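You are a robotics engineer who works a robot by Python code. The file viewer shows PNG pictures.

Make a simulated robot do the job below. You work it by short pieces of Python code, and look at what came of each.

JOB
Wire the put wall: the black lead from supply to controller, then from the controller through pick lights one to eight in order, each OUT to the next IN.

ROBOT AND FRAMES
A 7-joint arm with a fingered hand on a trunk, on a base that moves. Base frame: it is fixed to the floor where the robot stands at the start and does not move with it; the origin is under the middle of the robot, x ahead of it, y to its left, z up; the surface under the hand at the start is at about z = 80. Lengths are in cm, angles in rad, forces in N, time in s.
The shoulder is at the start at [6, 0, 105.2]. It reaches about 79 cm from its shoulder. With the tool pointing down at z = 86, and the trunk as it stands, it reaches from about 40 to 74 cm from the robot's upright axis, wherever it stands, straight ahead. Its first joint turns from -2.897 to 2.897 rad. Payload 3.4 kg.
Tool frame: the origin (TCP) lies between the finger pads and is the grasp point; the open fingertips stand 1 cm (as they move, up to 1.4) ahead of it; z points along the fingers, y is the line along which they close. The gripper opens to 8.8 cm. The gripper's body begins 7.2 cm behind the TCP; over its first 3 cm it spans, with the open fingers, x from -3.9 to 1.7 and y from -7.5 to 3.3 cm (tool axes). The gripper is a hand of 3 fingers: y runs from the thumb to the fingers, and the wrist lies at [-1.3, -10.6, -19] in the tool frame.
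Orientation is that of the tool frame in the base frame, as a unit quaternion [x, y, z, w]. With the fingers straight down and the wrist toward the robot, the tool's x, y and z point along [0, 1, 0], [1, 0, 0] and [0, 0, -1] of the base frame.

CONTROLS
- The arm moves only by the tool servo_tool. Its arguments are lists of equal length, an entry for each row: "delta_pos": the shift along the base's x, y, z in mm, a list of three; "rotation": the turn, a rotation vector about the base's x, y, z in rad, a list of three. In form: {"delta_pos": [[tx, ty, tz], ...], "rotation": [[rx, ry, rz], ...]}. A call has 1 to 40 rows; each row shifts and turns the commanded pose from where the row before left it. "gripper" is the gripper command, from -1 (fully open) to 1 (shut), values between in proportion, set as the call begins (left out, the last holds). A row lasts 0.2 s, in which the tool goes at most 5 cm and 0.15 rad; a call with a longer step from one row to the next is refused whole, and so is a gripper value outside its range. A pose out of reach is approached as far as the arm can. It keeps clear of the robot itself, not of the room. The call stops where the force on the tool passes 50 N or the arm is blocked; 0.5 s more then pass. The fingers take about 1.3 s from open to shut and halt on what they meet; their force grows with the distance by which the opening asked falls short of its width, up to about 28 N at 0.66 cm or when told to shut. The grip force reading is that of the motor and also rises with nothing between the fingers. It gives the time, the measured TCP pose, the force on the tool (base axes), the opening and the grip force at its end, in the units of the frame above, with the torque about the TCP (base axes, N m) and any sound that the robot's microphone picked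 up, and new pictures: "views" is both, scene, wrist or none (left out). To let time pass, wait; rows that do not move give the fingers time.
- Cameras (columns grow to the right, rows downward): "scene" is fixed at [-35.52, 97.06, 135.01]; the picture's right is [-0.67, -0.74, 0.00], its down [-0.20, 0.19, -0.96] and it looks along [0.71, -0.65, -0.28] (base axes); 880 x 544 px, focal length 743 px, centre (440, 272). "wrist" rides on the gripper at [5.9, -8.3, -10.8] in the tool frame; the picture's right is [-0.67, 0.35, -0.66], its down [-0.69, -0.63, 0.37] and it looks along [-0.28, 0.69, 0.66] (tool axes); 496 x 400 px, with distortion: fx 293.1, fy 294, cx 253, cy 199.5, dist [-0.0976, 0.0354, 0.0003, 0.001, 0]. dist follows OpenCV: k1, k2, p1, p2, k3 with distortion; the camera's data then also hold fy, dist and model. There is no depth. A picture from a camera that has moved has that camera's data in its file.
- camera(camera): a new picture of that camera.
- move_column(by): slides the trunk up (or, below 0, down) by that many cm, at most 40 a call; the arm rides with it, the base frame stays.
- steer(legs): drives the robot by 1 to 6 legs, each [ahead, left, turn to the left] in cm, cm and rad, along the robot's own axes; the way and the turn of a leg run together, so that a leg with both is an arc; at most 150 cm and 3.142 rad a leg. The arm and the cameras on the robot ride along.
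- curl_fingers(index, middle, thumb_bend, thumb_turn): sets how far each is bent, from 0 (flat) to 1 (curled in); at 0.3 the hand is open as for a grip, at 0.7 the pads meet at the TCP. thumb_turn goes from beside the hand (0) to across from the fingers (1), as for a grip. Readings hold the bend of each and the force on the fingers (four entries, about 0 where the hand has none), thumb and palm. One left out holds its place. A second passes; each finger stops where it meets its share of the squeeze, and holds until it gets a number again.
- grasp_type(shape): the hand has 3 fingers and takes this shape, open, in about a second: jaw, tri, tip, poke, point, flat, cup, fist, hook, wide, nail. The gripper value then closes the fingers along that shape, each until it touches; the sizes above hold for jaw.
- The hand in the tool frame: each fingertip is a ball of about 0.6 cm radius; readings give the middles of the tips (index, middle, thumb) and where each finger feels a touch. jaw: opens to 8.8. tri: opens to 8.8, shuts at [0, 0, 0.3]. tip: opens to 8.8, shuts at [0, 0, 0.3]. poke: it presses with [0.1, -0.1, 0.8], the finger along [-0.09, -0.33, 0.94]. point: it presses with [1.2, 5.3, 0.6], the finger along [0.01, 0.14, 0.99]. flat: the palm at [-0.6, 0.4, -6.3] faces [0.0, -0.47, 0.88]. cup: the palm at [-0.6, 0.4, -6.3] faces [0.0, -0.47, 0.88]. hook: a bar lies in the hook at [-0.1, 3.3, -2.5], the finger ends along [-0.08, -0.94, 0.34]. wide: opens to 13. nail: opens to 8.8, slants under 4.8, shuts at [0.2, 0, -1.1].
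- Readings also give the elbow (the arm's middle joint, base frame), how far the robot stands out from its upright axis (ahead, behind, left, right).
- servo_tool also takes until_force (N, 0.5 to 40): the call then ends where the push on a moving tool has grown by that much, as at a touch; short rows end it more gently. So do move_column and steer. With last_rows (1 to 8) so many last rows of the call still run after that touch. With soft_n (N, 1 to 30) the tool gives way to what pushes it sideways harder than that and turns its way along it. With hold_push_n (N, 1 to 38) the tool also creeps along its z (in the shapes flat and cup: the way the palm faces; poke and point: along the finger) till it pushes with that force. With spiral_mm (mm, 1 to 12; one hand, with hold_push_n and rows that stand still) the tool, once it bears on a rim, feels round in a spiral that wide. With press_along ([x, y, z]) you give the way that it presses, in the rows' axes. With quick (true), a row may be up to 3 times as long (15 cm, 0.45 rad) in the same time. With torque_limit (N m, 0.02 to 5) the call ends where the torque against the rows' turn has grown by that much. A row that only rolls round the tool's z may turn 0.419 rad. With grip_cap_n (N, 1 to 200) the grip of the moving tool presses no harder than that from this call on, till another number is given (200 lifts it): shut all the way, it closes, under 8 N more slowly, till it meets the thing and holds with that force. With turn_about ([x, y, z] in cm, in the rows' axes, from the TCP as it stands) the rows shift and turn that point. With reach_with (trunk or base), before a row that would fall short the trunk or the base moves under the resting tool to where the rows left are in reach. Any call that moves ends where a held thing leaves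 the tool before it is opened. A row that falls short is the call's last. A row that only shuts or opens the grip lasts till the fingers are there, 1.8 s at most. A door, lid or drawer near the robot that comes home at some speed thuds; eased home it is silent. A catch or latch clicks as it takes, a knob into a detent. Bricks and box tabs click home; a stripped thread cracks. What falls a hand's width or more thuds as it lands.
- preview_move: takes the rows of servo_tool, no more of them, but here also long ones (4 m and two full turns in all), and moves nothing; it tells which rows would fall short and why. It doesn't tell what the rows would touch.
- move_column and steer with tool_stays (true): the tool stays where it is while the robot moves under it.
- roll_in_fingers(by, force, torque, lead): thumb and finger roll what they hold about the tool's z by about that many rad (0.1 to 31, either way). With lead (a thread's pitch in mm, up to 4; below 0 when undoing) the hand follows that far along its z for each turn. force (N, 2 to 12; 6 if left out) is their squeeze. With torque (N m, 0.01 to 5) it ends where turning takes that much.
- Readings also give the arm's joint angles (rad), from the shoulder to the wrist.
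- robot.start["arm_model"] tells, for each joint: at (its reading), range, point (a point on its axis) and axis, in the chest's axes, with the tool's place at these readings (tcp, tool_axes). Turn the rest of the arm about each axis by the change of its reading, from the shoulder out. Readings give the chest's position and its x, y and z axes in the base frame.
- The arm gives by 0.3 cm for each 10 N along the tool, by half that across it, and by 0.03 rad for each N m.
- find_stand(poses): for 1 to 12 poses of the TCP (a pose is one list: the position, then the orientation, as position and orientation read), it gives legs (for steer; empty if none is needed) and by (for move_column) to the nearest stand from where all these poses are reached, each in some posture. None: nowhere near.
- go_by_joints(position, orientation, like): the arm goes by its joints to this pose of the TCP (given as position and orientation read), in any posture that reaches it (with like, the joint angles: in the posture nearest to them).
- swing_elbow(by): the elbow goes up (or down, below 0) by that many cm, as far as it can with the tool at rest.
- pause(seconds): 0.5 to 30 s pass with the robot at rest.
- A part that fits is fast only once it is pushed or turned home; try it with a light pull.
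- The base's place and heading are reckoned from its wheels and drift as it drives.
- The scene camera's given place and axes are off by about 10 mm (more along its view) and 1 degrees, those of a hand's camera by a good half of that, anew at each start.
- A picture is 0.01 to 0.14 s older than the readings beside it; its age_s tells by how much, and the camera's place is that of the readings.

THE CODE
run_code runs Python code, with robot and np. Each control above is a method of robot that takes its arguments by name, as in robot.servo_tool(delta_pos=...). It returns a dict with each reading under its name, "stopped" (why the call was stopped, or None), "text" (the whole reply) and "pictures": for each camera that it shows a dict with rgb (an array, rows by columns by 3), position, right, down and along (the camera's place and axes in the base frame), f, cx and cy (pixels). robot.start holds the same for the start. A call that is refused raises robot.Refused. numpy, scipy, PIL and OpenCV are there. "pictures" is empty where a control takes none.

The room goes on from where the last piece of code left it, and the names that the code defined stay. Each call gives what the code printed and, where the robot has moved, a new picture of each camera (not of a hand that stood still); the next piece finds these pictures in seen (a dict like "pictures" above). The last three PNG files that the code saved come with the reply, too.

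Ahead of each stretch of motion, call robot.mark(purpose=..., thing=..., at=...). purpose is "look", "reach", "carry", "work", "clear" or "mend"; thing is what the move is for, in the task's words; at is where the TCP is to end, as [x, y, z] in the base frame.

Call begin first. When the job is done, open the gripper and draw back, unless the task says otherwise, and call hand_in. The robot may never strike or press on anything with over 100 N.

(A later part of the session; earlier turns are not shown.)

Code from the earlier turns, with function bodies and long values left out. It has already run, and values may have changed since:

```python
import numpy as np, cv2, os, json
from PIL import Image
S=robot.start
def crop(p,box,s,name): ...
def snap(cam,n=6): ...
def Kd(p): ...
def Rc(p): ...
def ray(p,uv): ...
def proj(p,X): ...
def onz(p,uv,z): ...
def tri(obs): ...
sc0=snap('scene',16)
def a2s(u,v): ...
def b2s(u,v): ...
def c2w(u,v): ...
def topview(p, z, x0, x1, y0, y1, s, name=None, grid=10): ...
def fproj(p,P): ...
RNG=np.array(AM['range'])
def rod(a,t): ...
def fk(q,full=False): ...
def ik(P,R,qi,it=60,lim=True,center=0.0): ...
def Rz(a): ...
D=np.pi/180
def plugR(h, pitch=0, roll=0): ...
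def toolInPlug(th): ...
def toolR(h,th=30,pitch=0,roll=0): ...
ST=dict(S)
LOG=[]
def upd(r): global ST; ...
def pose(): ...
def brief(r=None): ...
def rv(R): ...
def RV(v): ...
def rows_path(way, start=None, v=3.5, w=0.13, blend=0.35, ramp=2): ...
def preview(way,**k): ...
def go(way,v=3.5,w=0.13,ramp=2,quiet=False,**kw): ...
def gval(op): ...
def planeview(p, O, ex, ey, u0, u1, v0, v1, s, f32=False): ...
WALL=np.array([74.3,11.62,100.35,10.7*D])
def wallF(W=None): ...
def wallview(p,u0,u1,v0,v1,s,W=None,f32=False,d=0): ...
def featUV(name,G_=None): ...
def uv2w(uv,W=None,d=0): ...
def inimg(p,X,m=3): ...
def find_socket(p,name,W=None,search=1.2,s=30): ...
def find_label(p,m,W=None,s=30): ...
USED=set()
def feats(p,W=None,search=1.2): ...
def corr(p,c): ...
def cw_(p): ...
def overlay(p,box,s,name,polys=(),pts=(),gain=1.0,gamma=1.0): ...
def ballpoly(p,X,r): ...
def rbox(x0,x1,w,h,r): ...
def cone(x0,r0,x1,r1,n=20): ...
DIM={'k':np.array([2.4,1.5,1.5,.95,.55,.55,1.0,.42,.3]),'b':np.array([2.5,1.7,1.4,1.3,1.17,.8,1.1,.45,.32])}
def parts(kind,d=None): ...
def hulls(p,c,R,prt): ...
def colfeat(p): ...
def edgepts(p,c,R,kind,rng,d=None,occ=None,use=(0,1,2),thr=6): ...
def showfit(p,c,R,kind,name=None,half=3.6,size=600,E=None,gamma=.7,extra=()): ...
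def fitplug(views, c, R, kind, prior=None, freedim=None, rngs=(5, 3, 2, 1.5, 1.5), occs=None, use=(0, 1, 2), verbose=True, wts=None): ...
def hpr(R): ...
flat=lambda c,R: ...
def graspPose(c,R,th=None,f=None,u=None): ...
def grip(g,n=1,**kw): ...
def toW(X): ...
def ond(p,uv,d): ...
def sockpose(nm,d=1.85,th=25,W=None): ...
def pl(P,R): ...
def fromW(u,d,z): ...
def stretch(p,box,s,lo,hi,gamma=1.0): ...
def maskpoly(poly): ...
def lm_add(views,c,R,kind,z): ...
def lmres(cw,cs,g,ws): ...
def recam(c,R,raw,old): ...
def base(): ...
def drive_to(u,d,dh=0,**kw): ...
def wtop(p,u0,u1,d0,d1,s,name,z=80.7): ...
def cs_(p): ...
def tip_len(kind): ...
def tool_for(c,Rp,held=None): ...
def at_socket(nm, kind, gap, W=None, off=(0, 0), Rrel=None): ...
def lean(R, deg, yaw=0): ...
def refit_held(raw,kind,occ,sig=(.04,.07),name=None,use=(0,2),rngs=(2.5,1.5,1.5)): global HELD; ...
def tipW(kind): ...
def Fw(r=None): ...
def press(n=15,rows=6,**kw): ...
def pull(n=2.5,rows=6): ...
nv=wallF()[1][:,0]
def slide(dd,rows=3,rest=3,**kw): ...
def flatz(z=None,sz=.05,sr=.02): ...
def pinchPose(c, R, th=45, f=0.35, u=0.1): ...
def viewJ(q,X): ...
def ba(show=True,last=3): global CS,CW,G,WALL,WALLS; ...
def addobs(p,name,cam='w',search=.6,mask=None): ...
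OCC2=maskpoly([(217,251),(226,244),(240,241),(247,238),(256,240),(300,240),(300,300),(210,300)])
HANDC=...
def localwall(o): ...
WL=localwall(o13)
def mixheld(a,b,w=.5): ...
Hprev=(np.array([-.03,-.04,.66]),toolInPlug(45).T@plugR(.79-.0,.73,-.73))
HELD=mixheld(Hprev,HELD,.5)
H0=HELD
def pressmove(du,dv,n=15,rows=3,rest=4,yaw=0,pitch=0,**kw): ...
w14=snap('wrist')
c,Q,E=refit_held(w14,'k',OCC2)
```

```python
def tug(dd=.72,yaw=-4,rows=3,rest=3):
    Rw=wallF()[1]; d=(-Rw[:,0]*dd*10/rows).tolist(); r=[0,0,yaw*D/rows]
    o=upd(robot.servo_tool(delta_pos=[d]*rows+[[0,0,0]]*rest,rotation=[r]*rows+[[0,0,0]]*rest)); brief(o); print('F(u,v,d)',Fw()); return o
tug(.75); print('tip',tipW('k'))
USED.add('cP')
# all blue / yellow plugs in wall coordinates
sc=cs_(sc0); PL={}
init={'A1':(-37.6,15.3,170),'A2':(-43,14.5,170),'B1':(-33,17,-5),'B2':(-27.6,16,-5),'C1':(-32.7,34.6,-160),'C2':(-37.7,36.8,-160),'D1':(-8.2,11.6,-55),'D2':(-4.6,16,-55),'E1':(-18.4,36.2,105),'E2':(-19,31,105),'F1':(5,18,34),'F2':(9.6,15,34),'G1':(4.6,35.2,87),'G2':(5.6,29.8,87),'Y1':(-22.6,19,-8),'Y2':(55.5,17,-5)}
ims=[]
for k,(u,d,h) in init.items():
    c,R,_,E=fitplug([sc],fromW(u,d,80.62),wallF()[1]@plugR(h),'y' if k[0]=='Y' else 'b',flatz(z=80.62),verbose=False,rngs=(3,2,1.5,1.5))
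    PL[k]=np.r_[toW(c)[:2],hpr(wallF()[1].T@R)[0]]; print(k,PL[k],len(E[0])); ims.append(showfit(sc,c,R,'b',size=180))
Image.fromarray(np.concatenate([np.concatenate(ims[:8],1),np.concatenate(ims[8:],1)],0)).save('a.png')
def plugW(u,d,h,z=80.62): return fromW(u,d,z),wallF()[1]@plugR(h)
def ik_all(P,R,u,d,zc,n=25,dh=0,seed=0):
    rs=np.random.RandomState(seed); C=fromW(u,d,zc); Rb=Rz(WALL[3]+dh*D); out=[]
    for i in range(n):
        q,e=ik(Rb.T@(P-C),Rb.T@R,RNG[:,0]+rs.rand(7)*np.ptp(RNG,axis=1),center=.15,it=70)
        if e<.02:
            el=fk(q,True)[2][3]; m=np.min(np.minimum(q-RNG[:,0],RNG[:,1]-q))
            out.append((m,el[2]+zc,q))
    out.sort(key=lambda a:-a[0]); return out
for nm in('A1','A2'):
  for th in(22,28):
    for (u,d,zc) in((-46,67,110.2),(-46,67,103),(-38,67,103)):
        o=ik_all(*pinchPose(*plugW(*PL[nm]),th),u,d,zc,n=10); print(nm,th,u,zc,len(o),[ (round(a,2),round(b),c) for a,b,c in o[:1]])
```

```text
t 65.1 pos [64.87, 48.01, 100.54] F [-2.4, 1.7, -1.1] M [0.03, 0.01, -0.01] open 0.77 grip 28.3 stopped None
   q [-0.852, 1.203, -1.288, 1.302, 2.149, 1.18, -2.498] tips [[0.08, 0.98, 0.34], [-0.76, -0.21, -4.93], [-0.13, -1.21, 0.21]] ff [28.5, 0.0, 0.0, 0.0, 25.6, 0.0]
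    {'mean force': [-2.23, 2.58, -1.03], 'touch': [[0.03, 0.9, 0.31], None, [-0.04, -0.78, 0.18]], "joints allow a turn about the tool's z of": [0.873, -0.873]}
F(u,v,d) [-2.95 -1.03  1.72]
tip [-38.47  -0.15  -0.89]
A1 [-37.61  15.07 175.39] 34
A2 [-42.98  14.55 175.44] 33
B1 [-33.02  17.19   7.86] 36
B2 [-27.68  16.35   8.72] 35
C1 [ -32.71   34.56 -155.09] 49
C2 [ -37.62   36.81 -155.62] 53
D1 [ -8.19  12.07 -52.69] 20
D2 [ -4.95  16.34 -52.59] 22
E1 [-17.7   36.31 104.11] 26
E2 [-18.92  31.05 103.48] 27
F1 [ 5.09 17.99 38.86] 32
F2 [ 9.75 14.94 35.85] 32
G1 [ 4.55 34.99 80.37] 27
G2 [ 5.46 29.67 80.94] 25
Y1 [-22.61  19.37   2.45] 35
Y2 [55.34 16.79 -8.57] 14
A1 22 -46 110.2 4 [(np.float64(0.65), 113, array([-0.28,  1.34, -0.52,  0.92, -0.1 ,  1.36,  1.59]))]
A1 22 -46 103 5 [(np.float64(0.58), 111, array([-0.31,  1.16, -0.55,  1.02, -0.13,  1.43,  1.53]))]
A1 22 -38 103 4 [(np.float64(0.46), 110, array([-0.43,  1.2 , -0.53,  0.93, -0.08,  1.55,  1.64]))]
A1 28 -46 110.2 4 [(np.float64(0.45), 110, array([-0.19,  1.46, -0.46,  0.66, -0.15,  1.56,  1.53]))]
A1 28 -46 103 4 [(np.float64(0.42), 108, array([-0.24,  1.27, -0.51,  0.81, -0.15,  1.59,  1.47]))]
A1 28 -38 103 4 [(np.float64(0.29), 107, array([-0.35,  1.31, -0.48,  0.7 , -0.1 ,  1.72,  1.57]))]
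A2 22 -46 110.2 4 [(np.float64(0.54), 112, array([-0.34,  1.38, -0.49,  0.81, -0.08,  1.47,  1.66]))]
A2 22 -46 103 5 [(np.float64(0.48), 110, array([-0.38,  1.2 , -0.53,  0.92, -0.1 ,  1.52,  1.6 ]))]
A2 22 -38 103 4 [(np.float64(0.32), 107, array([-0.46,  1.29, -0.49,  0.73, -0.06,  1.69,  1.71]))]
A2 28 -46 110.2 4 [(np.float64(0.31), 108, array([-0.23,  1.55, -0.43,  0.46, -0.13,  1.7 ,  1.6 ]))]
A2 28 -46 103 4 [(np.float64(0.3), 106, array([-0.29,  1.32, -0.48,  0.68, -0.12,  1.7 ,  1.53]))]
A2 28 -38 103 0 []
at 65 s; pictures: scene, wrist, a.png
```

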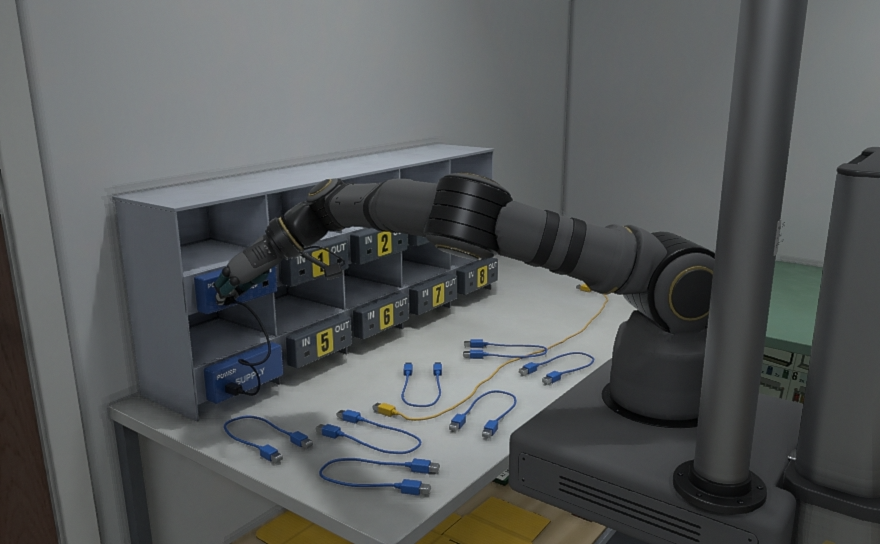

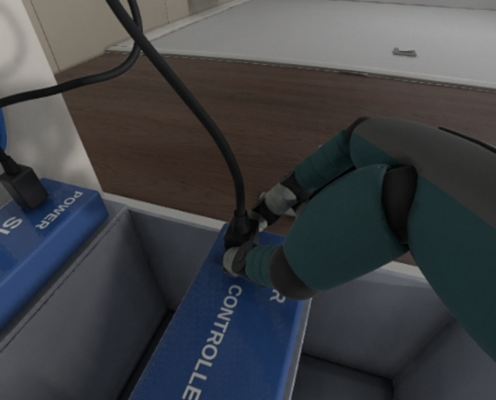

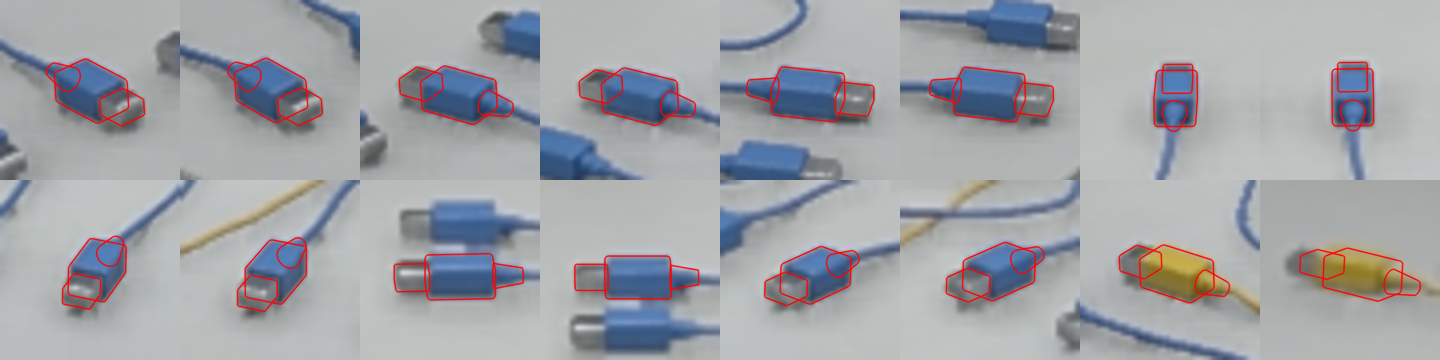

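```python
o=tug(.24,0,1,3)
held=Fw()[2]<-1.2
print('held',held)
def plugWall(c,R): return np.r_[toW(c)[:2],hpr(wallF()[1].T@R)[0]]
if held:
    P,R=pose()
    robot.mark(purpose='clear',thing='black plug in the controller',at=(P+[0,0,2]-nv*3).tolist())
    grip(gval(3.2))
    cb,Rb=plugW(*PL['B1']); Pg,Rg=pinchPose(cb,Rb)
    robot.mark(purpose='reach',thing='blue lead for controller OUT, first plug',at=Pg.tolist())
    way=[(P+[0,0,4]-nv*2,R),(fromW(-35.5,10,105.5),R),(fromW(-32,17,98),Rg),(Pg+[0,0,3.5],Rg)]
    o=preview(way)
    if 'every row' in o['text']:
        go(way,v=3)
        wa=snap('wrist'); sa=snap('scene'); addobs(wa,'wB1'); ba(last=1)
        c,R,d,E=fitplug([cw_(wa)],cb,Rb,'b',flatz(z=80.62,sz=.05,sr=.05))
        showfit(cw_(wa),c,R,'b','a.png',size=700,E=E[0])
```

```text
t 66.2 pos [65.01, 47.95, 100.52] F [2.0, 2.2, -2.0] M [0.04, 0.01, -0.02] open 0.77 grip 28.3 stopped None
   q [-0.86, 1.199, -1.29, 1.314, 2.147, 1.178, -2.501] tips [[0.08, 0.98, 0.34], [-0.76, -0.21, -4.93], [-0.19, -1.15, 0.2]] ff [27.7, 0.1, 0.0, 0.1, 25.6, 0.1]
    {'mean force': [1.05, 2.18, -1.59], 'touch': [[0.12, 0.79, 0.23], None, [-0.25, -0.79, 0.16]], "joints allow a turn about the tool's z of": [0.873, -1.047]}
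F(u,v,d) [-1.95 -1.59 -1.43]
held True
t 67.8 pos [64.9, 47.81, 100.5] F [0.2, -1.1, 1.8] M [-0.02, -0.04, 0.03] open 3.39 grip 0.0 stopped None
   q [-0.86, 1.197, -1.292, 1.318, 2.147, 1.18, -2.503] tips [[-0.06, 2.26, 0.34], [-0.68, -0.35, -3.97], [-0.08, -2.37, 0.25]] ff [0.1, 0.0, 0.0, 0.0, 0.1, 0.0]
    {'mean force': [0.45, 0.71, -0.49], "joints allow a turn about the tool's z of": [0.873, -1.047]}
13 rows; every row is in reach
fingertips at the last pose, as now bent (base frame): [[49.5, 41.7, 84.4], [47.9, 38.5, 87.9], [50.9, 37.5, 84.5]]
t 71.2 pos [50.06, 39.7, 84.69] F [0.7, -0.6, -0.1] M [0.01, 0.01, -0.03] open 3.4 grip 0.0 stopped None
   q [-1.176, 1.553, -1.215, 2.058, 2.646, 1.609, -3.021] tips [[-0.06, 2.26, 0.34], [-0.68, -0.35, -3.97], [-0.08, -2.37, 0.25]] ff [0.1, 0.1, 0.1, 0.0, 0.0, 0.0]
    {"joints allow a turn about the tool's z of": [0.524, -0.524]}
   err [-0.05  0.08  0.24] [-0.03 -0.14 -0.31]
wB1 
CW [0.05 0.79 0.37] [-0.12  0.41 -0.24] WALL [ 73.64  10.51 100.3 ] 10.61
  w13 1 mean [-0.47  0.02] chi 0.25
plug [50.7  39.99 80.72] h,p,r [19.11  0.02  2.23] n [107] med [np.float64(0.13)] sd [0.03 0.04 0.02] [0.72 0.23 0.27]
at 71 s; pictures: scene, wrist, a.png
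```

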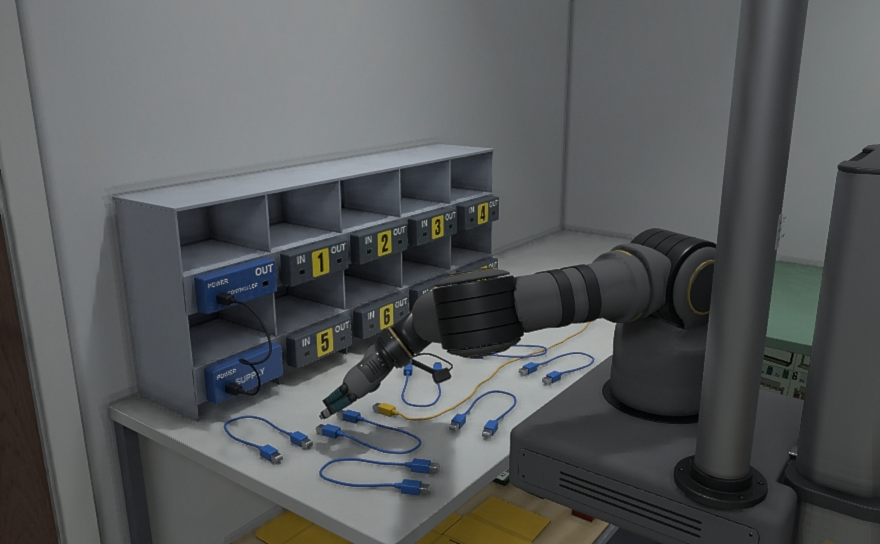

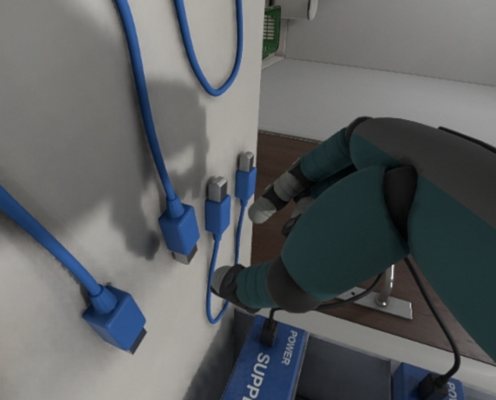

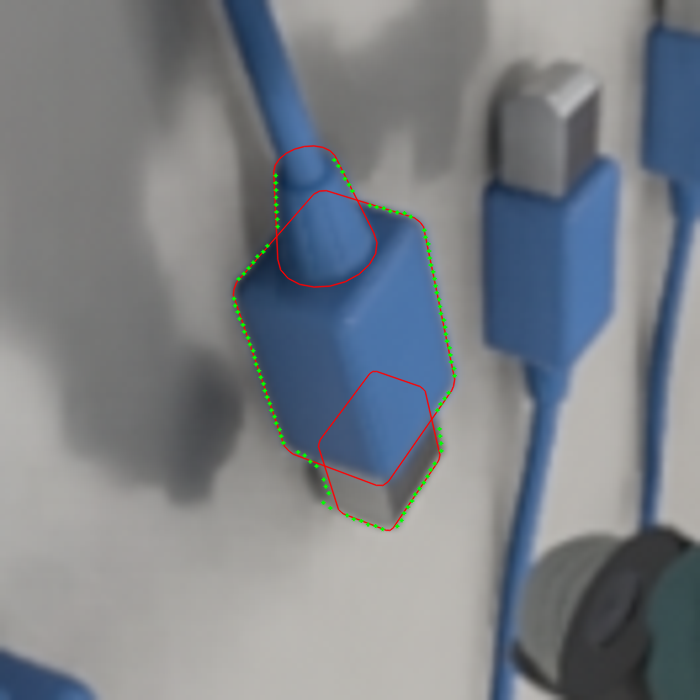

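```python
print(ST['elbow'])
ims=[]
for k in('B1','B2','A1'):
    c0,R0=plugW(*PL[k],80.68)
    c1,R1,d,E=fitplug([cw_(wa),cs_(sc0)],c0,R0,'b',flatz(z=80.68,sz=.03,sr=.005),freedim=[0,1,2,3,4,5,7,8],wts=[1,.5],rngs=(7,4,2,1.5,1.5)); print(k,plugWall(c1,R1))
    old=DIM['b'].copy(); DIM['b']=d; ims.append(showfit(cw_(wa),c1,R1,'b',size=480,half=2.8)); DIM['b']=old
Image.fromarray(np.concatenate(ims,1)).save('a.png')
Pg,Rg=pinchPose(c,plugR(hpr(R)[0]))
Hn=(Rg.T@(c-Pg),Rg.T@plugR(hpr(R)[0])); HELD=Hn
Pf,Rf=at_socket('cO','b',2.2)
preview([(Pg,Rg),(Pg+[0,0,10],Rg),(fromW(-27,13,116),Rf),(fromW(-13,6,116),Rf),(fromW(-14,6,112),Rf),(Pf,Rf),at_socket('cO','b',-1.5)])
```

```text
[17.08, 42.23, 109.02]
plug [50.67 39.98 80.72] h,p,r [19.18 -0.   -0.  ] n [107, 36] med [np.float64(0.07), np.float64(0.25)] sd [0.02 0.02 0.01] [0.28 0.26 0.35] ('dims', array([2.54, 1.55, 1.35, 1.17, 1.26, 0.8 , 1.1 , 0.49, 0.27]))
B1 [-33.19  17.15   8.57]
plug [52.5  34.88 80.7 ] h,p,r [19.05  0.01 -0.06] n [118, 35] med [np.float64(0.07), np.float64(0.27)] sd [0.02 0.02 0.02] [0.25 0.27 0.2 ] ('dims', array([2.55, 1.58, 1.36, 1.05, 1.18, 0.94, 1.1 , 0.45, 0.27]))
B2 [-27.84  16.29   8.44]
plug [52.   44.85 80.71] h,p,r [-170.64    0.3     0.02] n [92, 38] med [np.float64(0.28), np.float64(0.32)] sd [0.03 0.02 0.01] [0.29 0.26 0.61] ('dims', array([2.47, 1.44, 1.39, 1.51, 1.08, 1.09, 1.1 , 0.64, 0.21]))
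A1 [-37.73  14.95 178.75]
26 rows; every row is in reach
fingertips at the last pose, as now bent (base frame): [[66.4, 41.3, 100.3], [64.4, 38.3, 103.9], [67.2, 36.9, 100.5]]
at 71 s; pictures: scene, wrist, a.png
```

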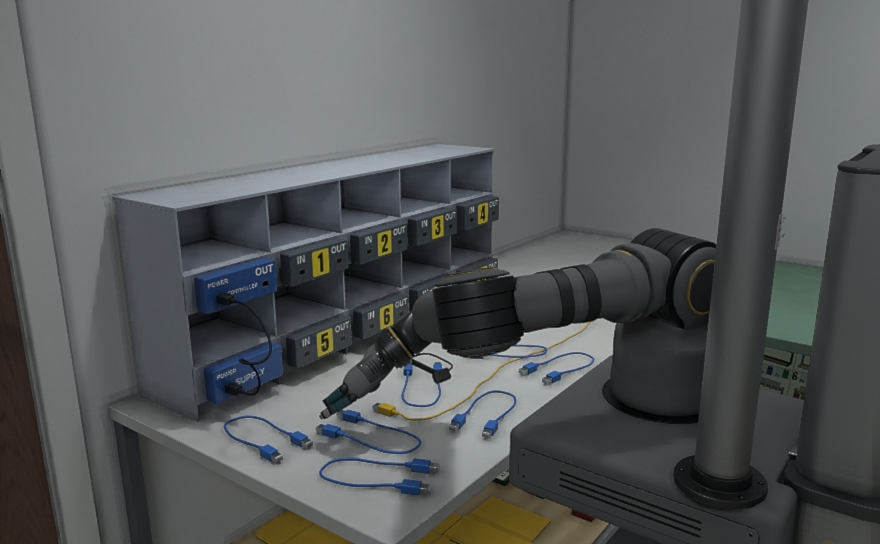

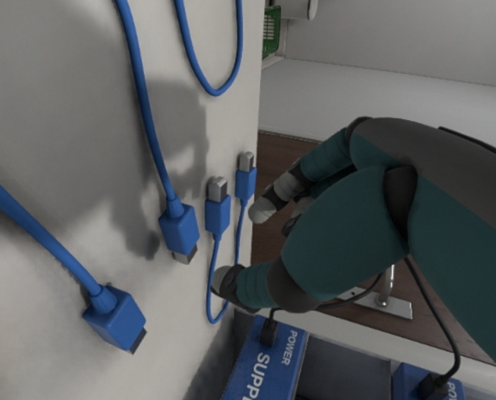

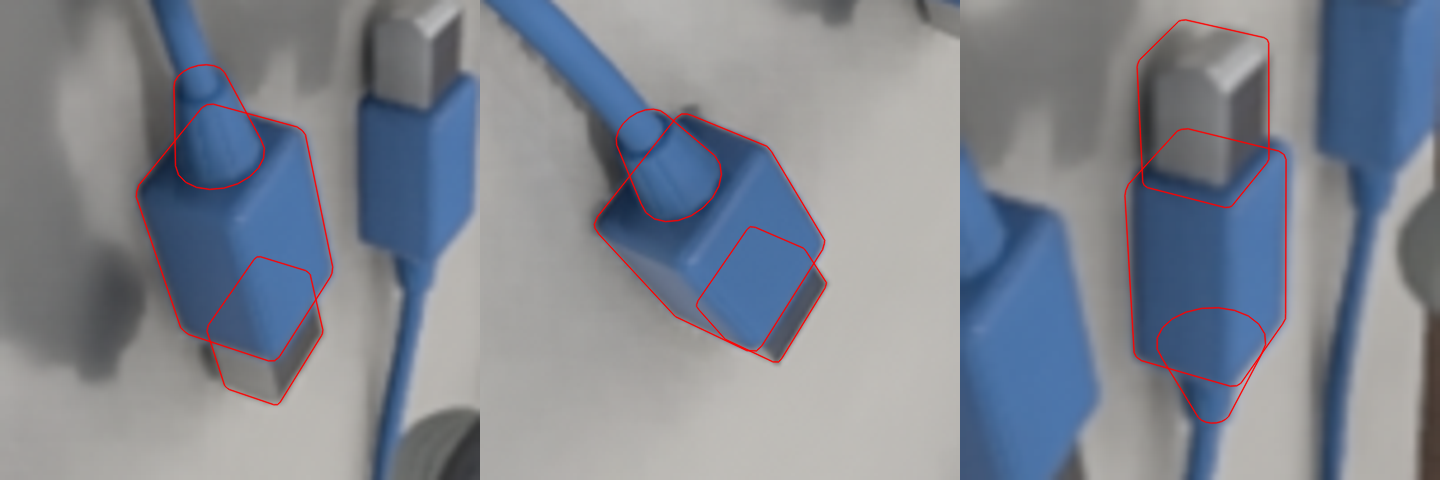

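```python
DIM['b']=np.array([2.55,1.57,1.36,1.18,1.17,.8,1.1,.46,.27])
c,R,_,E=fitplug([cw_(wa)],c,R,'b',flatz(z=80.68,sz=.05,sr=.02),rngs=(2,1.5))
def pick(c,R,kind,th=45,occ=None,u=.08,via=(),f=.35,flat=True):
    global HELD,H0
    Rp=plugR(hpr(R)[0]) if flat else R
    Pg,Rg=pinchPose(c,Rp,th,f=f,u=u)
    o=go(list(via)+[(Pg,Rg)],v=1.2,ramp=1,until_force=3)
    if o['stopped']: return None
    grip(1)
    w=snap('wrist'); P,Rt=pose(); c0=c+Rp[:,1]*((P-c)@Rp[:,1]-.03)
    c2,Q,_,E=fitplug([cw_(w)],c0,Rp,kind,lambda cc,Q:np.r_[rv(Q@Rp.T)/.03,((cc-c0)@Rp)/[.07,.06,.07]],occs=[OCC2 if occ is None else occ],use=(0,2),rngs=(4,2.5,1.5,1.5))
    print('moved',Rp.T@(c2-c),hpr(Rp.T@Q)); HELD=(Rt.T@(c2-P),Rt.T@Q); H0=HELD; print('HELD',HELD[0])
    showfit(cw_(w),c2,Q,kind,'a.png',size=600,half=2.6,E=E[0]); return w
wg=pick(c,R,'b')
```

```text
plug [50.74 40.07 80.66] h,p,r [18.44 -0.38  0.13] n [108] med [np.float64(0.15)] sd [0.02 0.04 0.02] [0.58 0.23 0.29] 
t 73.1 pos [50.12, 39.69, 80.79] F [0.5, -0.8, 0.4] M [0.02, 0.03, 0.01] open 3.37 grip 0.1 stopped None
   q [-1.168, 1.672, -1.162, 1.986, 2.763, 1.597, -3.021] tips [[-0.06, 2.26, 0.34], [-0.68, -0.35, -3.97], [-0.08, -2.37, 0.25]] ff [1.2, 0.0, 0.0, 0.1, 0.6, 0.1]
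    {'touch': [[0.29, 2.39, 1.03], None, [0.16, -2.66, 1.02]], "joints allow a turn about the tool's z of": [0.349, -0.349]}
   err [-0.07 -0.2  -0.18] [ 0.03 -0.02  0.13]
t 73.9 pos [50.08, 39.74, 80.82] F [0.0, 1.5, 2.7] M [0.03, -0.01, 0.0] open 2.32 grip 0.1 stopped None
   q [-1.169, 1.67, -1.161, 1.986, 2.763, 1.597, -3.021] tips [[0.0, 1.79, 0.23], [-0.68, -0.35, -3.97], [0.0, -1.76, 0.24]] ff [2.9, 0.0, 0.1, 0.0, 0.6, 0.0]
    {'mean force': [0.11, 0.2, 2.17], 'touch': [[0.22, 1.92, 1.03], None, [0.36, -1.97, 0.94]], "joints allow a turn about the tool's z of": [0.349, -0.349]}
plug [50.68 40.   80.72] h,p,r [17.42  0.12 -0.13] n [33] med [np.float64(0.14)] sd [0.03 0.05 0.02] [0.86 0.87 1.27] 
moved [-0.08 -0.04  0.05] [-1.02  0.12 -0.13]
HELD [-0.38  0.06  0.53]
at 74 s; pictures: scene, wrist, a.png
```

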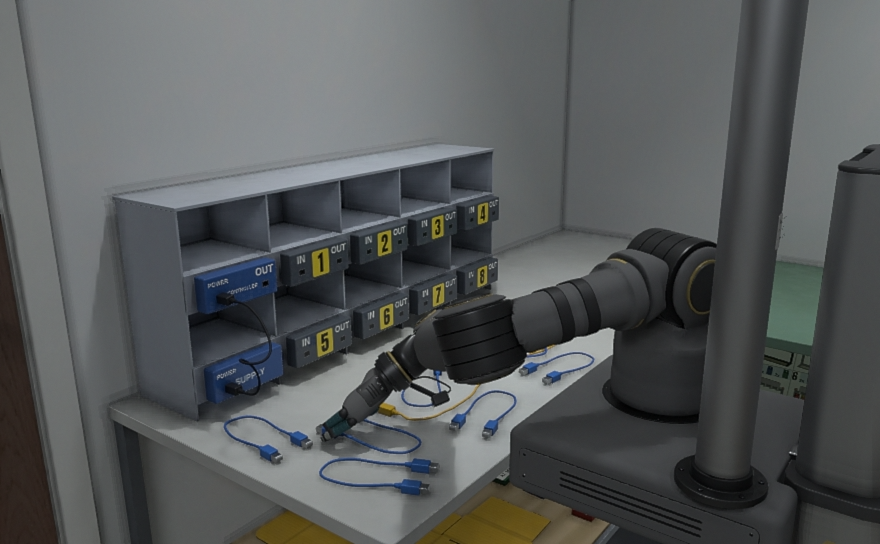

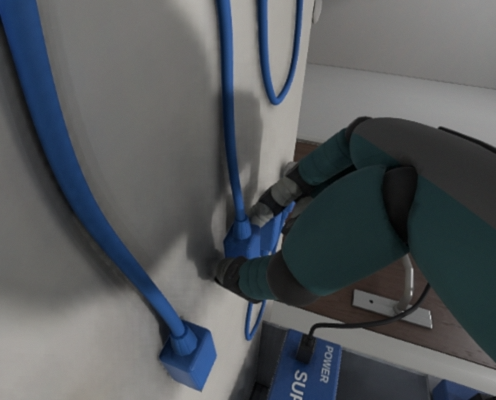

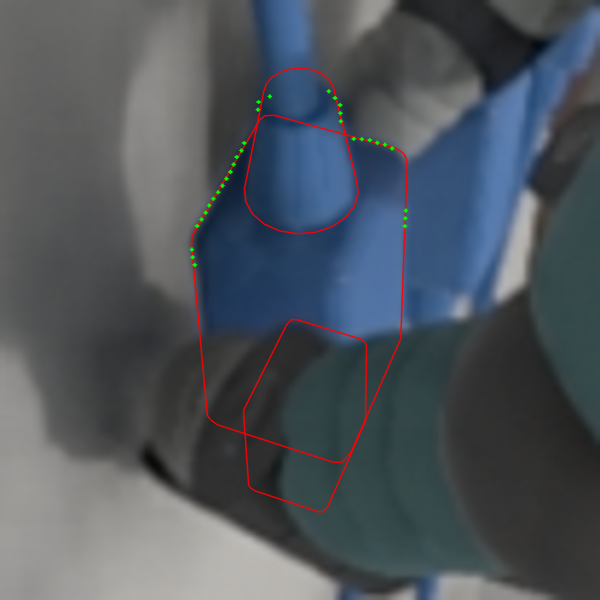

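```python
CMD=None; NC=0
def sync():
    global CMD,NC
    CMD=pose(); NC=1
def go(way,v=3.5,w=0.13,ramp=2,quiet=False,**kw):
    global CMD,NC
    if CMD is None: sync()
    d,r=rows_path(way,start=CMD,v=v,w=w,ramp=ramp)
    for i in range(0,len(d),40):
        o=upd(robot.servo_tool(delta_pos=d[i:i+40],rotation=r[i:i+40],**kw))
        if o['stopped']: break
    P,R=pose(); e=P-way[-1][0]; er=rv(R@way[-1][1].T)
    if o['stopped'] or np.linalg.norm(e)>.7: sync()
    else:
        NC+=1; k=max(.25,1/NC); CMD=(way[-1][0]+k*e,RV(k*er)@way[-1][1])
    if not quiet: brief(o); print('   err',e,er/D)
    return o
def brief(r=None):
    r=r or ST
    print('t',r['t'],'pos',r['position'],'F',r.get('mean force',r['contact_force']),'open',r['opening'],'ff',[r['finger forces'][i] for i in(0,1,4)],'q',np.round(r['joint angles'],2),'elb z',r['elbow'][2],('STOP '+r['stopped'][:70]) if r['stopped'] else '',('HEARD '+str(r['heard'])) if 'heard' in r else '',r.get('touch',''))
    ex={k:v for k,v in r.items() if k not in S and k not in('mean force','touch','heard') and not k.startswith('joints allow') and not k.startswith('stopped')}
    if ex: print('   ',ex)
o=upd(robot.servo_tool(delta_pos=[[0,0,2.2],[0,0,0],[0,0,0],[0,0,0],[0,0,0]],rotation=[[0,0,0]]*5,gripper=1)); brief(o)
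```

```text
t 75.2 pos [50.09, 39.76, 80.99] F [-0.23, 0.04, 0.05] open 0.97 ff [12.4, 0.1, 12.4] q [-1.17  1.67 -1.17  1.99  2.76  1.6  -3.02] elb z 105.95   [[0.08, 0.63, 0.38], None, [0.02, -0.95, 0.23]]
at 75 s; pictures: scene, wrist
```

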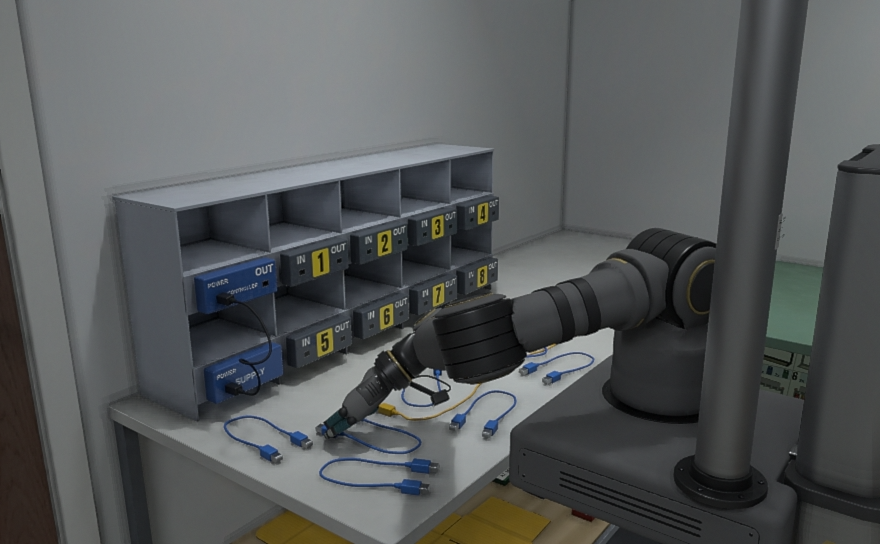

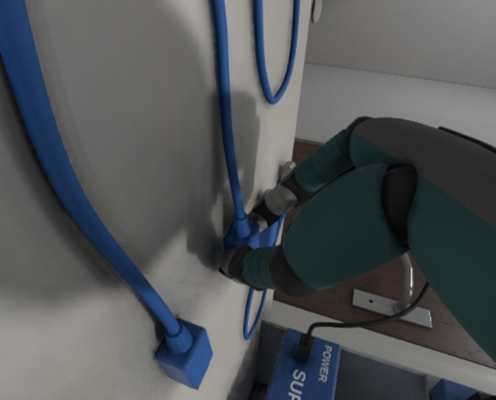

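```python
sync()
def grip_fit(c,Rp,kind,name='a.png'):
    global HELD,H0
    w=snap('wrist'); P,Rt=pose(); c0=c+Rp[:,1]*((P-c)@Rp[:,1]-.03)
    c2,Q,_,E=fitplug([cw_(w)],c0,Rp,kind,lambda cc,Q:np.r_[rv(Q@Rp.T)/.02,((cc-c0)@Rp)/[.07,.06,.07]],occs=[OCC2],use=(0,2),rngs=(4,2.5,1.5,1.5),verbose=False)
    HELD=(Rt.T@(c2-P),Rt.T@Q); H0=HELD; print('moved',Rp.T@(c2-c),hpr(Rp.T@Q),'HELD',HELD[0],'n',len(E[0]))
    if name: showfit(cw_(w),c2,Q,kind,name,size=500,half=2.6,E=E[0])
    return w
wg=grip_fit(c,plugR(hpr(R)[0]),'b','b.png')
P,R=pose(); Pf,Rf=at_socket('cO','b',2.2)
robot.mark(purpose='carry',thing='blue lead, first plug to controller OUT',at=Pf.tolist())
way=[(P+[0,0,7],R),(fromW(-30,14.5,117.5),Rf),(fromW(-12.5,6,117.5),Rf),(fromW(-12.5,6,111),Rf),(fromW(-19,6.5,105),Rf),(Pf,Rf)]
o=preview(way,v=2.8,ramp=5.5)
if 'every row' in o['text']:
    go(way,v=2.8,ramp=5.5,gripper=1)
    wa=snap('wrist'); sa=snap('scene'); oa=addobs(wa,'wcO',mask=HANDC); ba(last=1)
    c,Q,E=refit_held(wa,'b',OCC2)
    showfit(cw_(wa),c,Q,'b','a.png',size=700,half=4,E=E)
    overlay(sa,(200,250,450,450),5,'c.png',gamma=.7)
```

```text
moved [ 0.   -0.01  0.17] [-0.24  0.12 -1.85] HELD [-0.39  0.07  0.62] n 40
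36 rows; every row is in reach
fingertips at the last pose, as now bent (base frame): [[63.0, 39.5, 100.2], [60.4, 37.5, 104.2], [63.4, 37.2, 100.3]]
t 83.0 pos [62.92, 38.65, 100.57] F [-0.2, -0.8, -0.7] open 1.0 ff [11.0, 0.0, 11.0] q [-0.86  1.26 -1.43  1.58  2.27  1.46 -2.66] elb z 117.6   [[0.05, 0.73, 0.28], None, [0.04, -0.85, 0.17]]
   err [-0.02  0.21  0.12] [0.07 0.25 0.15]
wcO 
CW [0.05 0.79 0.37] [-0.12  0.41 -0.24] WALL [ 73.64  10.51 100.3 ] 10.61
  w13 1 mean [-0.47  0.02] chi 0.25
held [-0.45  0.13  0.52] n 13 rel wall hpr [-0.47  1.56  1.77] tip uvd [-29.74   0.16   2.21]
at 83 s; pictures: scene, wrist, b.png, a.png, c.png
```

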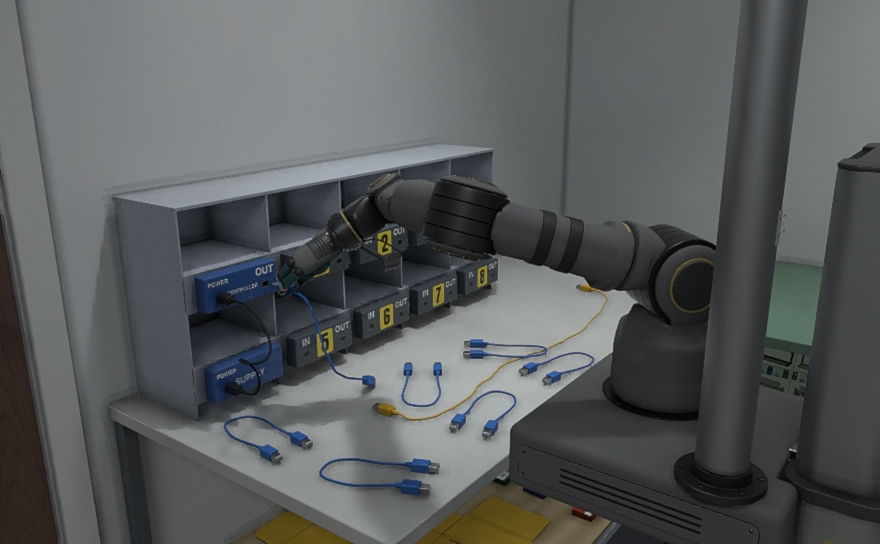

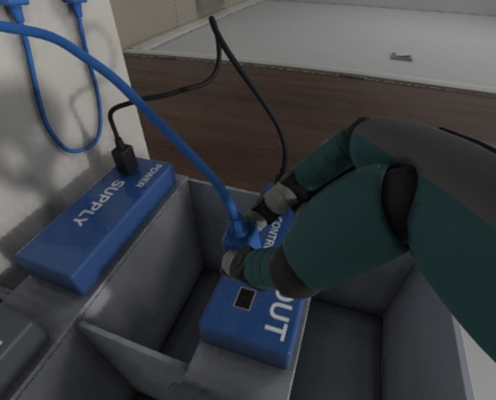

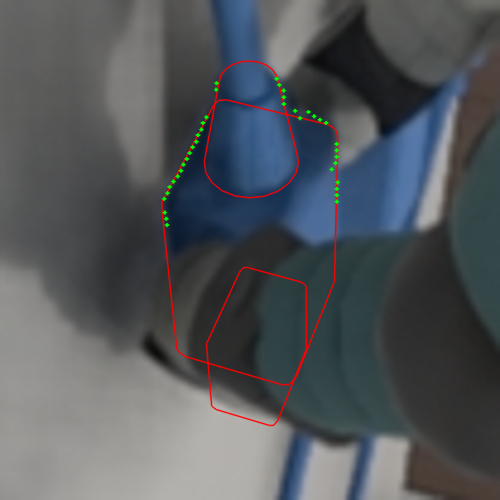

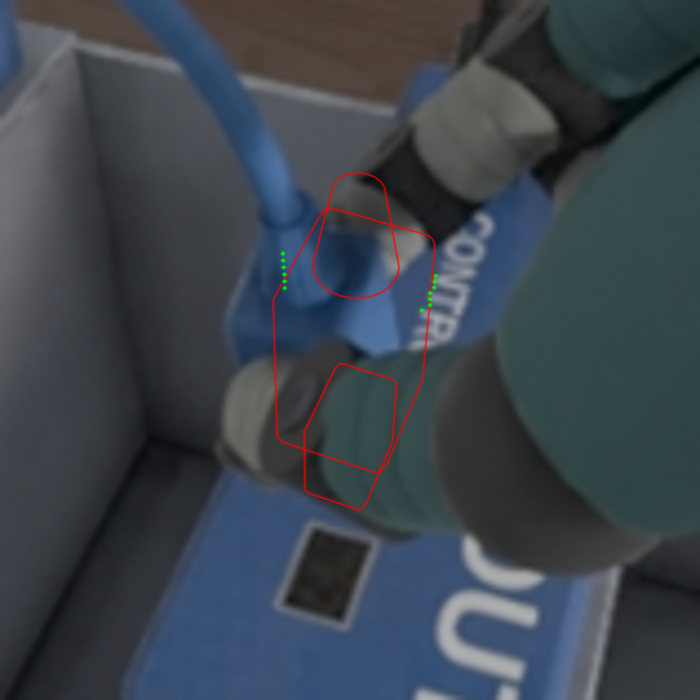

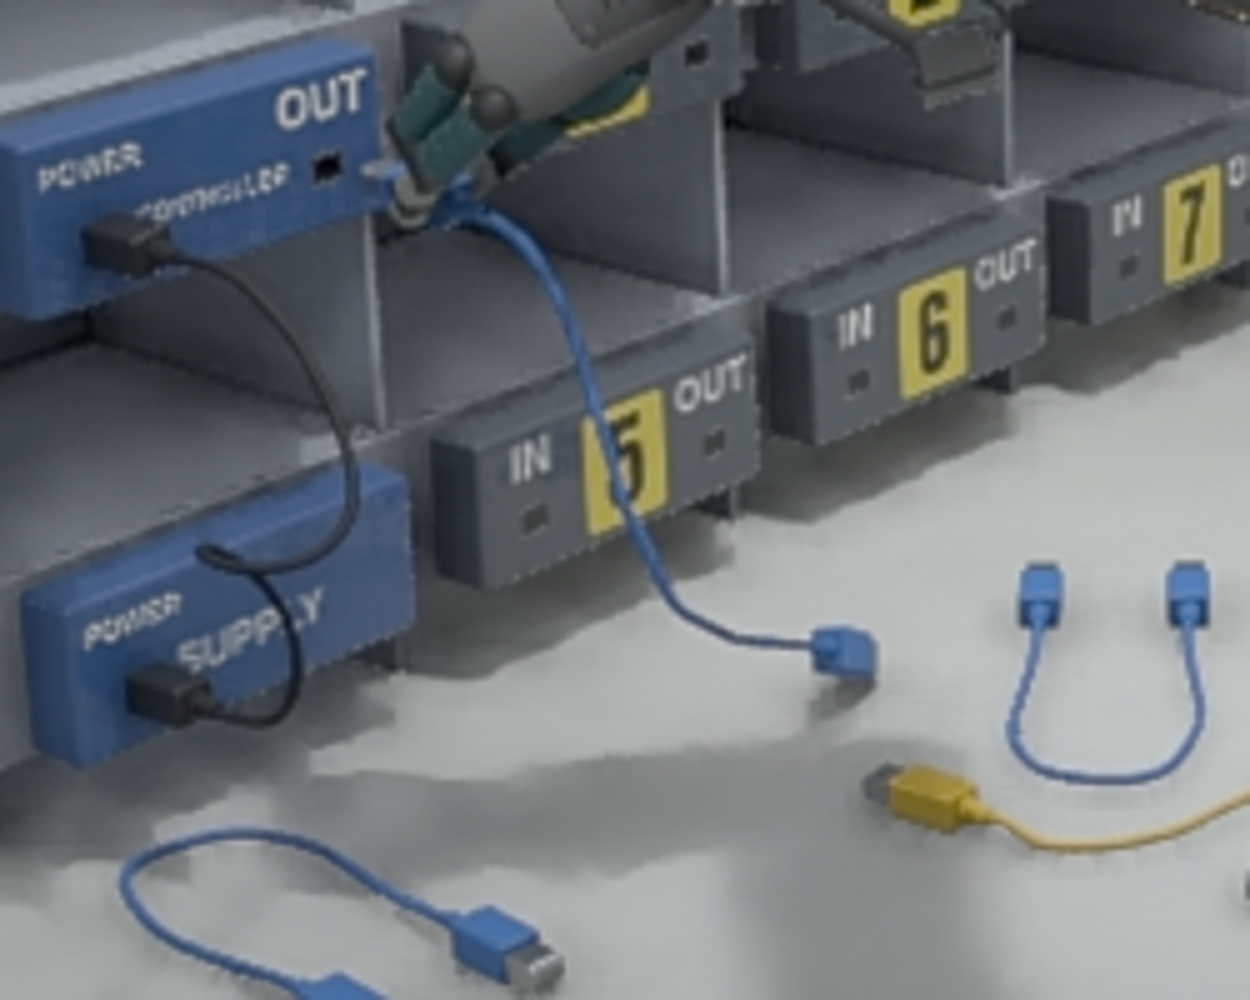

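```python
def boxedges(x0,x1,w,h,r=.05):
    E=[]; a=w/2-r; b=h/2-r; x0+=r; x1-=r
    for sy in(-1,1):
        for sz in(-1,1): E.append(((x0,sy*a,sz*b),(x1,sy*a,sz*b),(0,sy,0),(0,0,sz)))
    for x,sx in((x0,-1),(x1,1)):
        for s in(-1,1):
            E.append(((x,s*a,-b),(x,s*a,b),(sx,0,0),(0,s,0))); E.append(((x,-a,s*b),(x,a,s*b),(sx,0,0),(0,0,s)))
    return [[np.array(q,float) for q in e] for e in E]
def modelpts(p,c,R,kind,occ):
    # silhouette samples (part,3D point,normal) plus inner housing edges and the boot's base and end rings
    prt=parts(kind); H=hulls(p,c,R,prt); out=[]; d=DIM['b' if kind=='y' else kind]
    Hf=[h[0].astype(np.float32) for h in H]
    def ok(x): 
        return 3<x[0]<p['rgb'].shape[1]-4 and 3<x[1]<p['rgb'].shape[0]-4 and not(occ is not None and occ[int(round(x[1])),int(round(x[0]))])
    ins=lambda o,x:cv2.pointPolygonTest(Hf[o],(float(x[0]),float(x[1])),True)
    cam=R.T@(p['position']-c); rear=cam[0]<-d[0]/2
    for k,(u,idx) in enumerate(H):
        cen=u.mean(0)
        for j in range(len(u)):
            j2=(j+1)%len(u); a,b=u[j],u[j2]; ln=np.linalg.norm(b-a)
            A,B=prt[k][idx[j]],prt[k][idx[j2]]
            if ln<(2.2 if k<2 else .5): continue
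            ring=k==2 and abs(A[0]-B[0])<.1
            if ring and A[0]<-d[0]/2-.1: continue
            n=np.array([b[1]-a[1],a[0]-b[0]])/ln; n*=np.sign(n@(a-cen)); m=max(1,int(ln/1.3))
            for t in (np.arange(m)+.5)/m:
                x=a+t*(b-a)
                if not ok(x): continue
                inner=[o for o in range(3) if o!=k and ins(o,x)>-1]
                if k==2 and rear and inner==[0]: out.append((A+t*(B-A),n,.5)); continue
                if inner or ring: continue
                out.append((A+t*(B-A),n,1.))
    for A,B,n1,n2 in boxedges(-d[0]/2,d[0]/2,d[1],d[2]):
        v=cam-(A+B)/2; v/=np.linalg.norm(v)
        if min(v@n1,v@n2)<.15: continue
        a,b=fproj(p,c+np.array([A,B])@R.T); ln=np.linalg.norm(b-a); n=np.array([b[1]-a[1],a[0]-b[0]])/ln; m=int(ln/1.6)
        for t in (np.arange(m)+.5)/max(m,1):
            x=a+t*(b-a)
            if ok(x) and ins(2,x)<-1.2 and ins(0,x)>1.5 and .1<t<.9: out.append((A+t*(B-A),n,.35))
    return [np.array(a) for a in zip(*out)]
def logim(p):
    if 'log' not in p: p['log']=cv2.GaussianBlur(np.log(p['f32']+12),(0,0),.5)
    return p['log']
def samp(im,x): return cv2.remap(im,x[...,0].astype(np.float32),x[...,1].astype(np.float32),cv2.INTER_CUBIC,borderMode=cv2.BORDER_REPLICATE)
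def escore(p,c,R,M):
    x=fproj(p,c+M[0]@R.T)[None]; im=logim(p); g=np.linalg.norm(samp(im,x+M[1]*.8)-samp(im,x-M[1]*.8),axis=-1)[0]
    return (np.tanh(g/.5)*M[2]).sum()/M[2].sum()
def pivot(c,R,pv,dp=0,dy=0,dr=0,t=(0,0,0)):
    Q=R@plugR(dy,dp,dr); return pv+Q@R.T@(c-pv)+R@np.array(t),Q
from scipy.optimize import minimize
def inhand(raw,kind,occ=None,pit=(-24,12),sig=(.1,.07,.1,3,12,4),H=None,name='a.png',show=True):
    global HELD
    occ=OCC2 if occ is None else occ
    p=cw_(raw); P,Rt=pose(); ct,Qt=H or HELD; c,R=P+Rt@ct,Rt@Qt; pv=P+Rt@np.array([0,ct[1],.3]); sig=np.array(sig,float); cand=[]
    for dp in np.arange(pit[0],pit[1]+.1,3):
        M=modelpts(p,*pivot(c,R,pv,dp),kind,occ)
        for dy in(-3,0,3):
            for tx in(-.1,0,.1):
                for tz in(-.12,-.06,0,.06,.12):
                    x=np.array([tx,0,tz,dy,dp,0]); cand.append((escore(p,*pivot(c,R,pv,dp,dy,0,x[:3]),M)-.01*((x/sig)**2).sum(),x))
    cand.sort(key=lambda a:-a[0]); best=[]
    for s,x in cand[:4]:
        for it in range(2):
            M=modelpts(p,*pivot(c,R,pv,x[4],x[3],x[5],x[:3]),kind,occ); sc=np.array([.05,.05,.05,2,2,2])
            f=lambda y:-escore(p,*pivot(c,R,pv,y[4]*2,y[3]*2,y[5]*2,y[:3]*.05),M)+.005*((y*sc/sig)**2).sum()
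            so=minimize(f,x/sc,method='Nelder-Mead',options=dict(initial_simplex=x/sc+np.r_[np.zeros((1,6)),np.eye(6)*.7],xatol=.05,fatol=1e-4)); x=so.x*sc
        best.append((-so.fun,x))
    best.sort(key=lambda a:-a[0]); x=best[0][1]; c2,Q=pivot(c,R,pv,x[4],x[3],x[5],x[:3])
    HELD=(Rt.T@(c2-P),Rt.T@Q)
    print('inhand',round(best[0][0],2),x,'alt pitch',[round(b[1][4],1) for b in best[1:]],'| rel wall hpr',hpr(wallF()[1].T@Q),'tip uvd',tipW(kind))
    if name:
        M=modelpts(p,c2,Q,kind,occ); u=fproj(p,c2+M[0]@Q.T)
        a=overlay(raw,(205,190,290,320),6,None,[(hulls(p,c2,Q,parts(kind))[1][0],(255,0,0))],[(u,(255,255,0))],gamma=.6); b=overlay(raw,(205,190,290,320),6,None,gamma=.6)
        Image.fromarray(np.concatenate([a,b],1)).save(name)
    return c2,Q
HELD=H0
c,Q=inhand(wa,'b')
showfit(cs_(sa),c,Q,'b','b.png',size=600,half=4)
print(find_socket(cw_(wa),'cO',search=.6))
```

```text
inhand 0.44 [ 0.03  0.01  0.13 -0.77 -8.6   1.6 ] alt pitch [np.float64(-9.7), np.float64(-8.3), np.float64(-6.2)] | rel wall hpr [-0.64 -8.37  1.72] tip uvd [-29.69   0.68   2.2 ]
None
at 83 s; pictures: a.png, b.png
```

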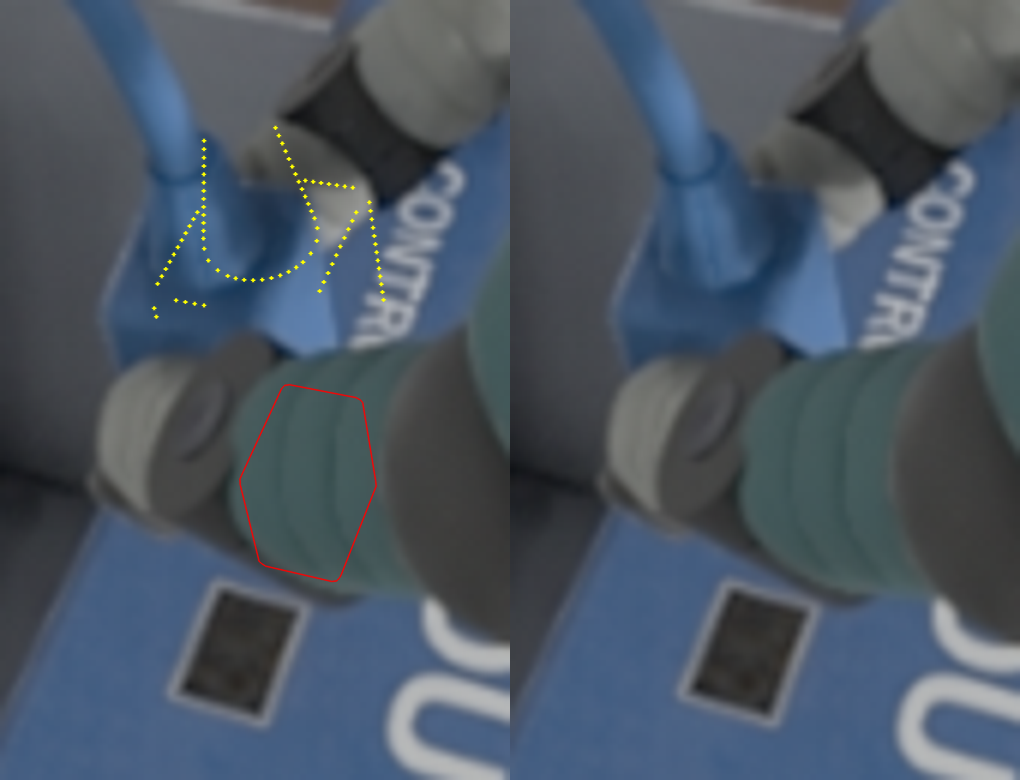

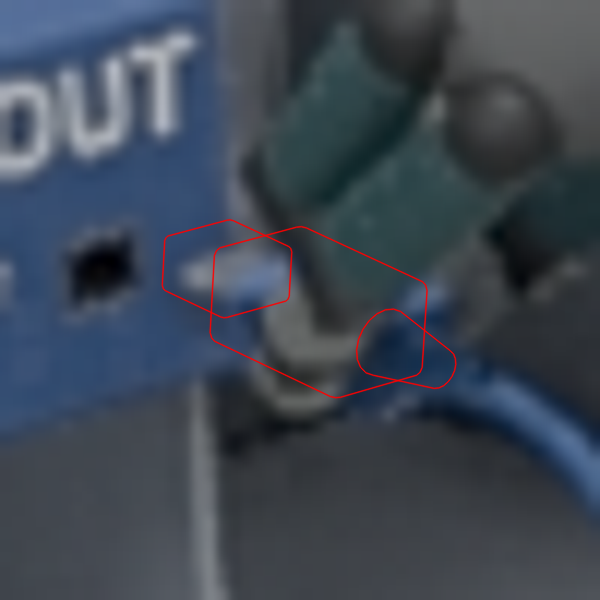

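```python
def inhand(raw,kind,occ=None,pit=(-24,12),sig=(.25,.08,.25,4,15,5),H=None,name='a.png',wide=True):
    global HELD
    occ=OCC2 if occ is None else occ
    p=cw_(raw); P,Rt=pose(); ct,Qt=H or HELD; c,R=P+Rt@ct,Rt@Qt; pv=P+Rt@np.array([0,ct[1],.3]); sig=np.array(sig,float); cand=[]
    txs=np.arange(-.5,.31,.08) if wide else np.arange(-.16,.17,.08); tzs=np.arange(-.54,.25,.06) if wide else np.arange(-.18,.19,.06)
    for dp in np.arange(pit[0],pit[1]+.1,3):
        for dy in(-4,0,4):
            M=modelpts(p,*pivot(c,R,pv,dp,dy),kind,occ)
            for tx in txs:
                for tz in tzs:
                    x=np.array([tx,0,tz,dy,dp,0]); cand.append((escore(p,*pivot(c,R,pv,dp,dy,0,x[:3]),M)-.005*((x/sig)**2).sum(),x))
    cand.sort(key=lambda a:-a[0]); best=[]
    for s,x in cand[:6]:
        for it in range(2):
            M=modelpts(p,*pivot(c,R,pv,x[4],x[3],x[5],x[:3]),kind,occ); sc=np.array([.05,.05,.05,2,2,2])
            f=lambda y:-escore(p,*pivot(c,R,pv,y[4]*2,y[3]*2,y[5]*2,y[:3]*.05),M)+.005*((y*sc/sig)**2).sum()
            so=minimize(f,x/sc,method='Nelder-Mead',options=dict(initial_simplex=x/sc+np.r_[np.zeros((1,6)),np.eye(6)*.7],xatol=.05,fatol=1e-4)); x=so.x*sc
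        best.append((-so.fun,x))
    best.sort(key=lambda a:-a[0]); x=best[0][1]; c2,Q=pivot(c,R,pv,x[4],x[3],x[5],x[:3])
    HELD=(Rt.T@(c2-P),Rt.T@Q)
    print('inhand %.2f'%best[0][0],x,'alt pitch',np.array([b[1][4] for b in best[1:4]]),'| rel wall hpr',hpr(wallF()[1].T@Q),'tip uvd',tipW(kind),'pinch in plug',Q.T@(pv-c2))
    if name:
        M=modelpts(p,c2,Q,kind,occ); u=fproj(p,c2+M[0]@Q.T)
        a=overlay(raw,(205,195,280,305),6,None,[(hulls(p,c2,Q,parts(kind))[1][0],(255,0,0))],[(u,(255,255,0))],gamma=.6); b=overlay(raw,(205,195,280,305),6,None,gamma=.6)
        Image.fromarray(np.concatenate([a,b],1)).save(name)
    return c2,Q
c,Q=inhand(wa,'b',H=H0,pit=(-33,6))
showfit(cs_(sa),c,Q,'b','b.png',size=500,half=4)
print([ (l['t'],l['fingertips'][0],l['fingertips'][2],l['bend']) for l in LOG[-4:]])
```

```text
inhand 0.64 [ 0.25 -0.04 -0.28 -0.54 -9.66 -3.92] alt pitch [-10.31  -9.41  -9.85] | rel wall hpr [-0.41 -9.43 -3.8 ] tip uvd [-29.66   0.32   1.98] pinch in plug [-0.71  0.01  0.26]
[(73.1, [-0.06, 2.26, 0.34], [-0.08, -2.37, 0.25], [0.55, 0.93, 0.54, 1.0]), (73.9, [0.0, 1.79, 0.23], [0.0, -1.76, 0.24], [0.59, 0.93, 0.59, 1.0]), (75.2, [0.16, 0.94, 0.48], [0.02, -1.34, 0.21], [0.65, 0.97, 0.64, 1.0]), (83.0, [0.16, 0.94, 0.48], [-0.08, -1.36, 0.21], [0.65, 1.0, 0.64, 1.0])]
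at 83 s; pictures: a.png, b.png
```

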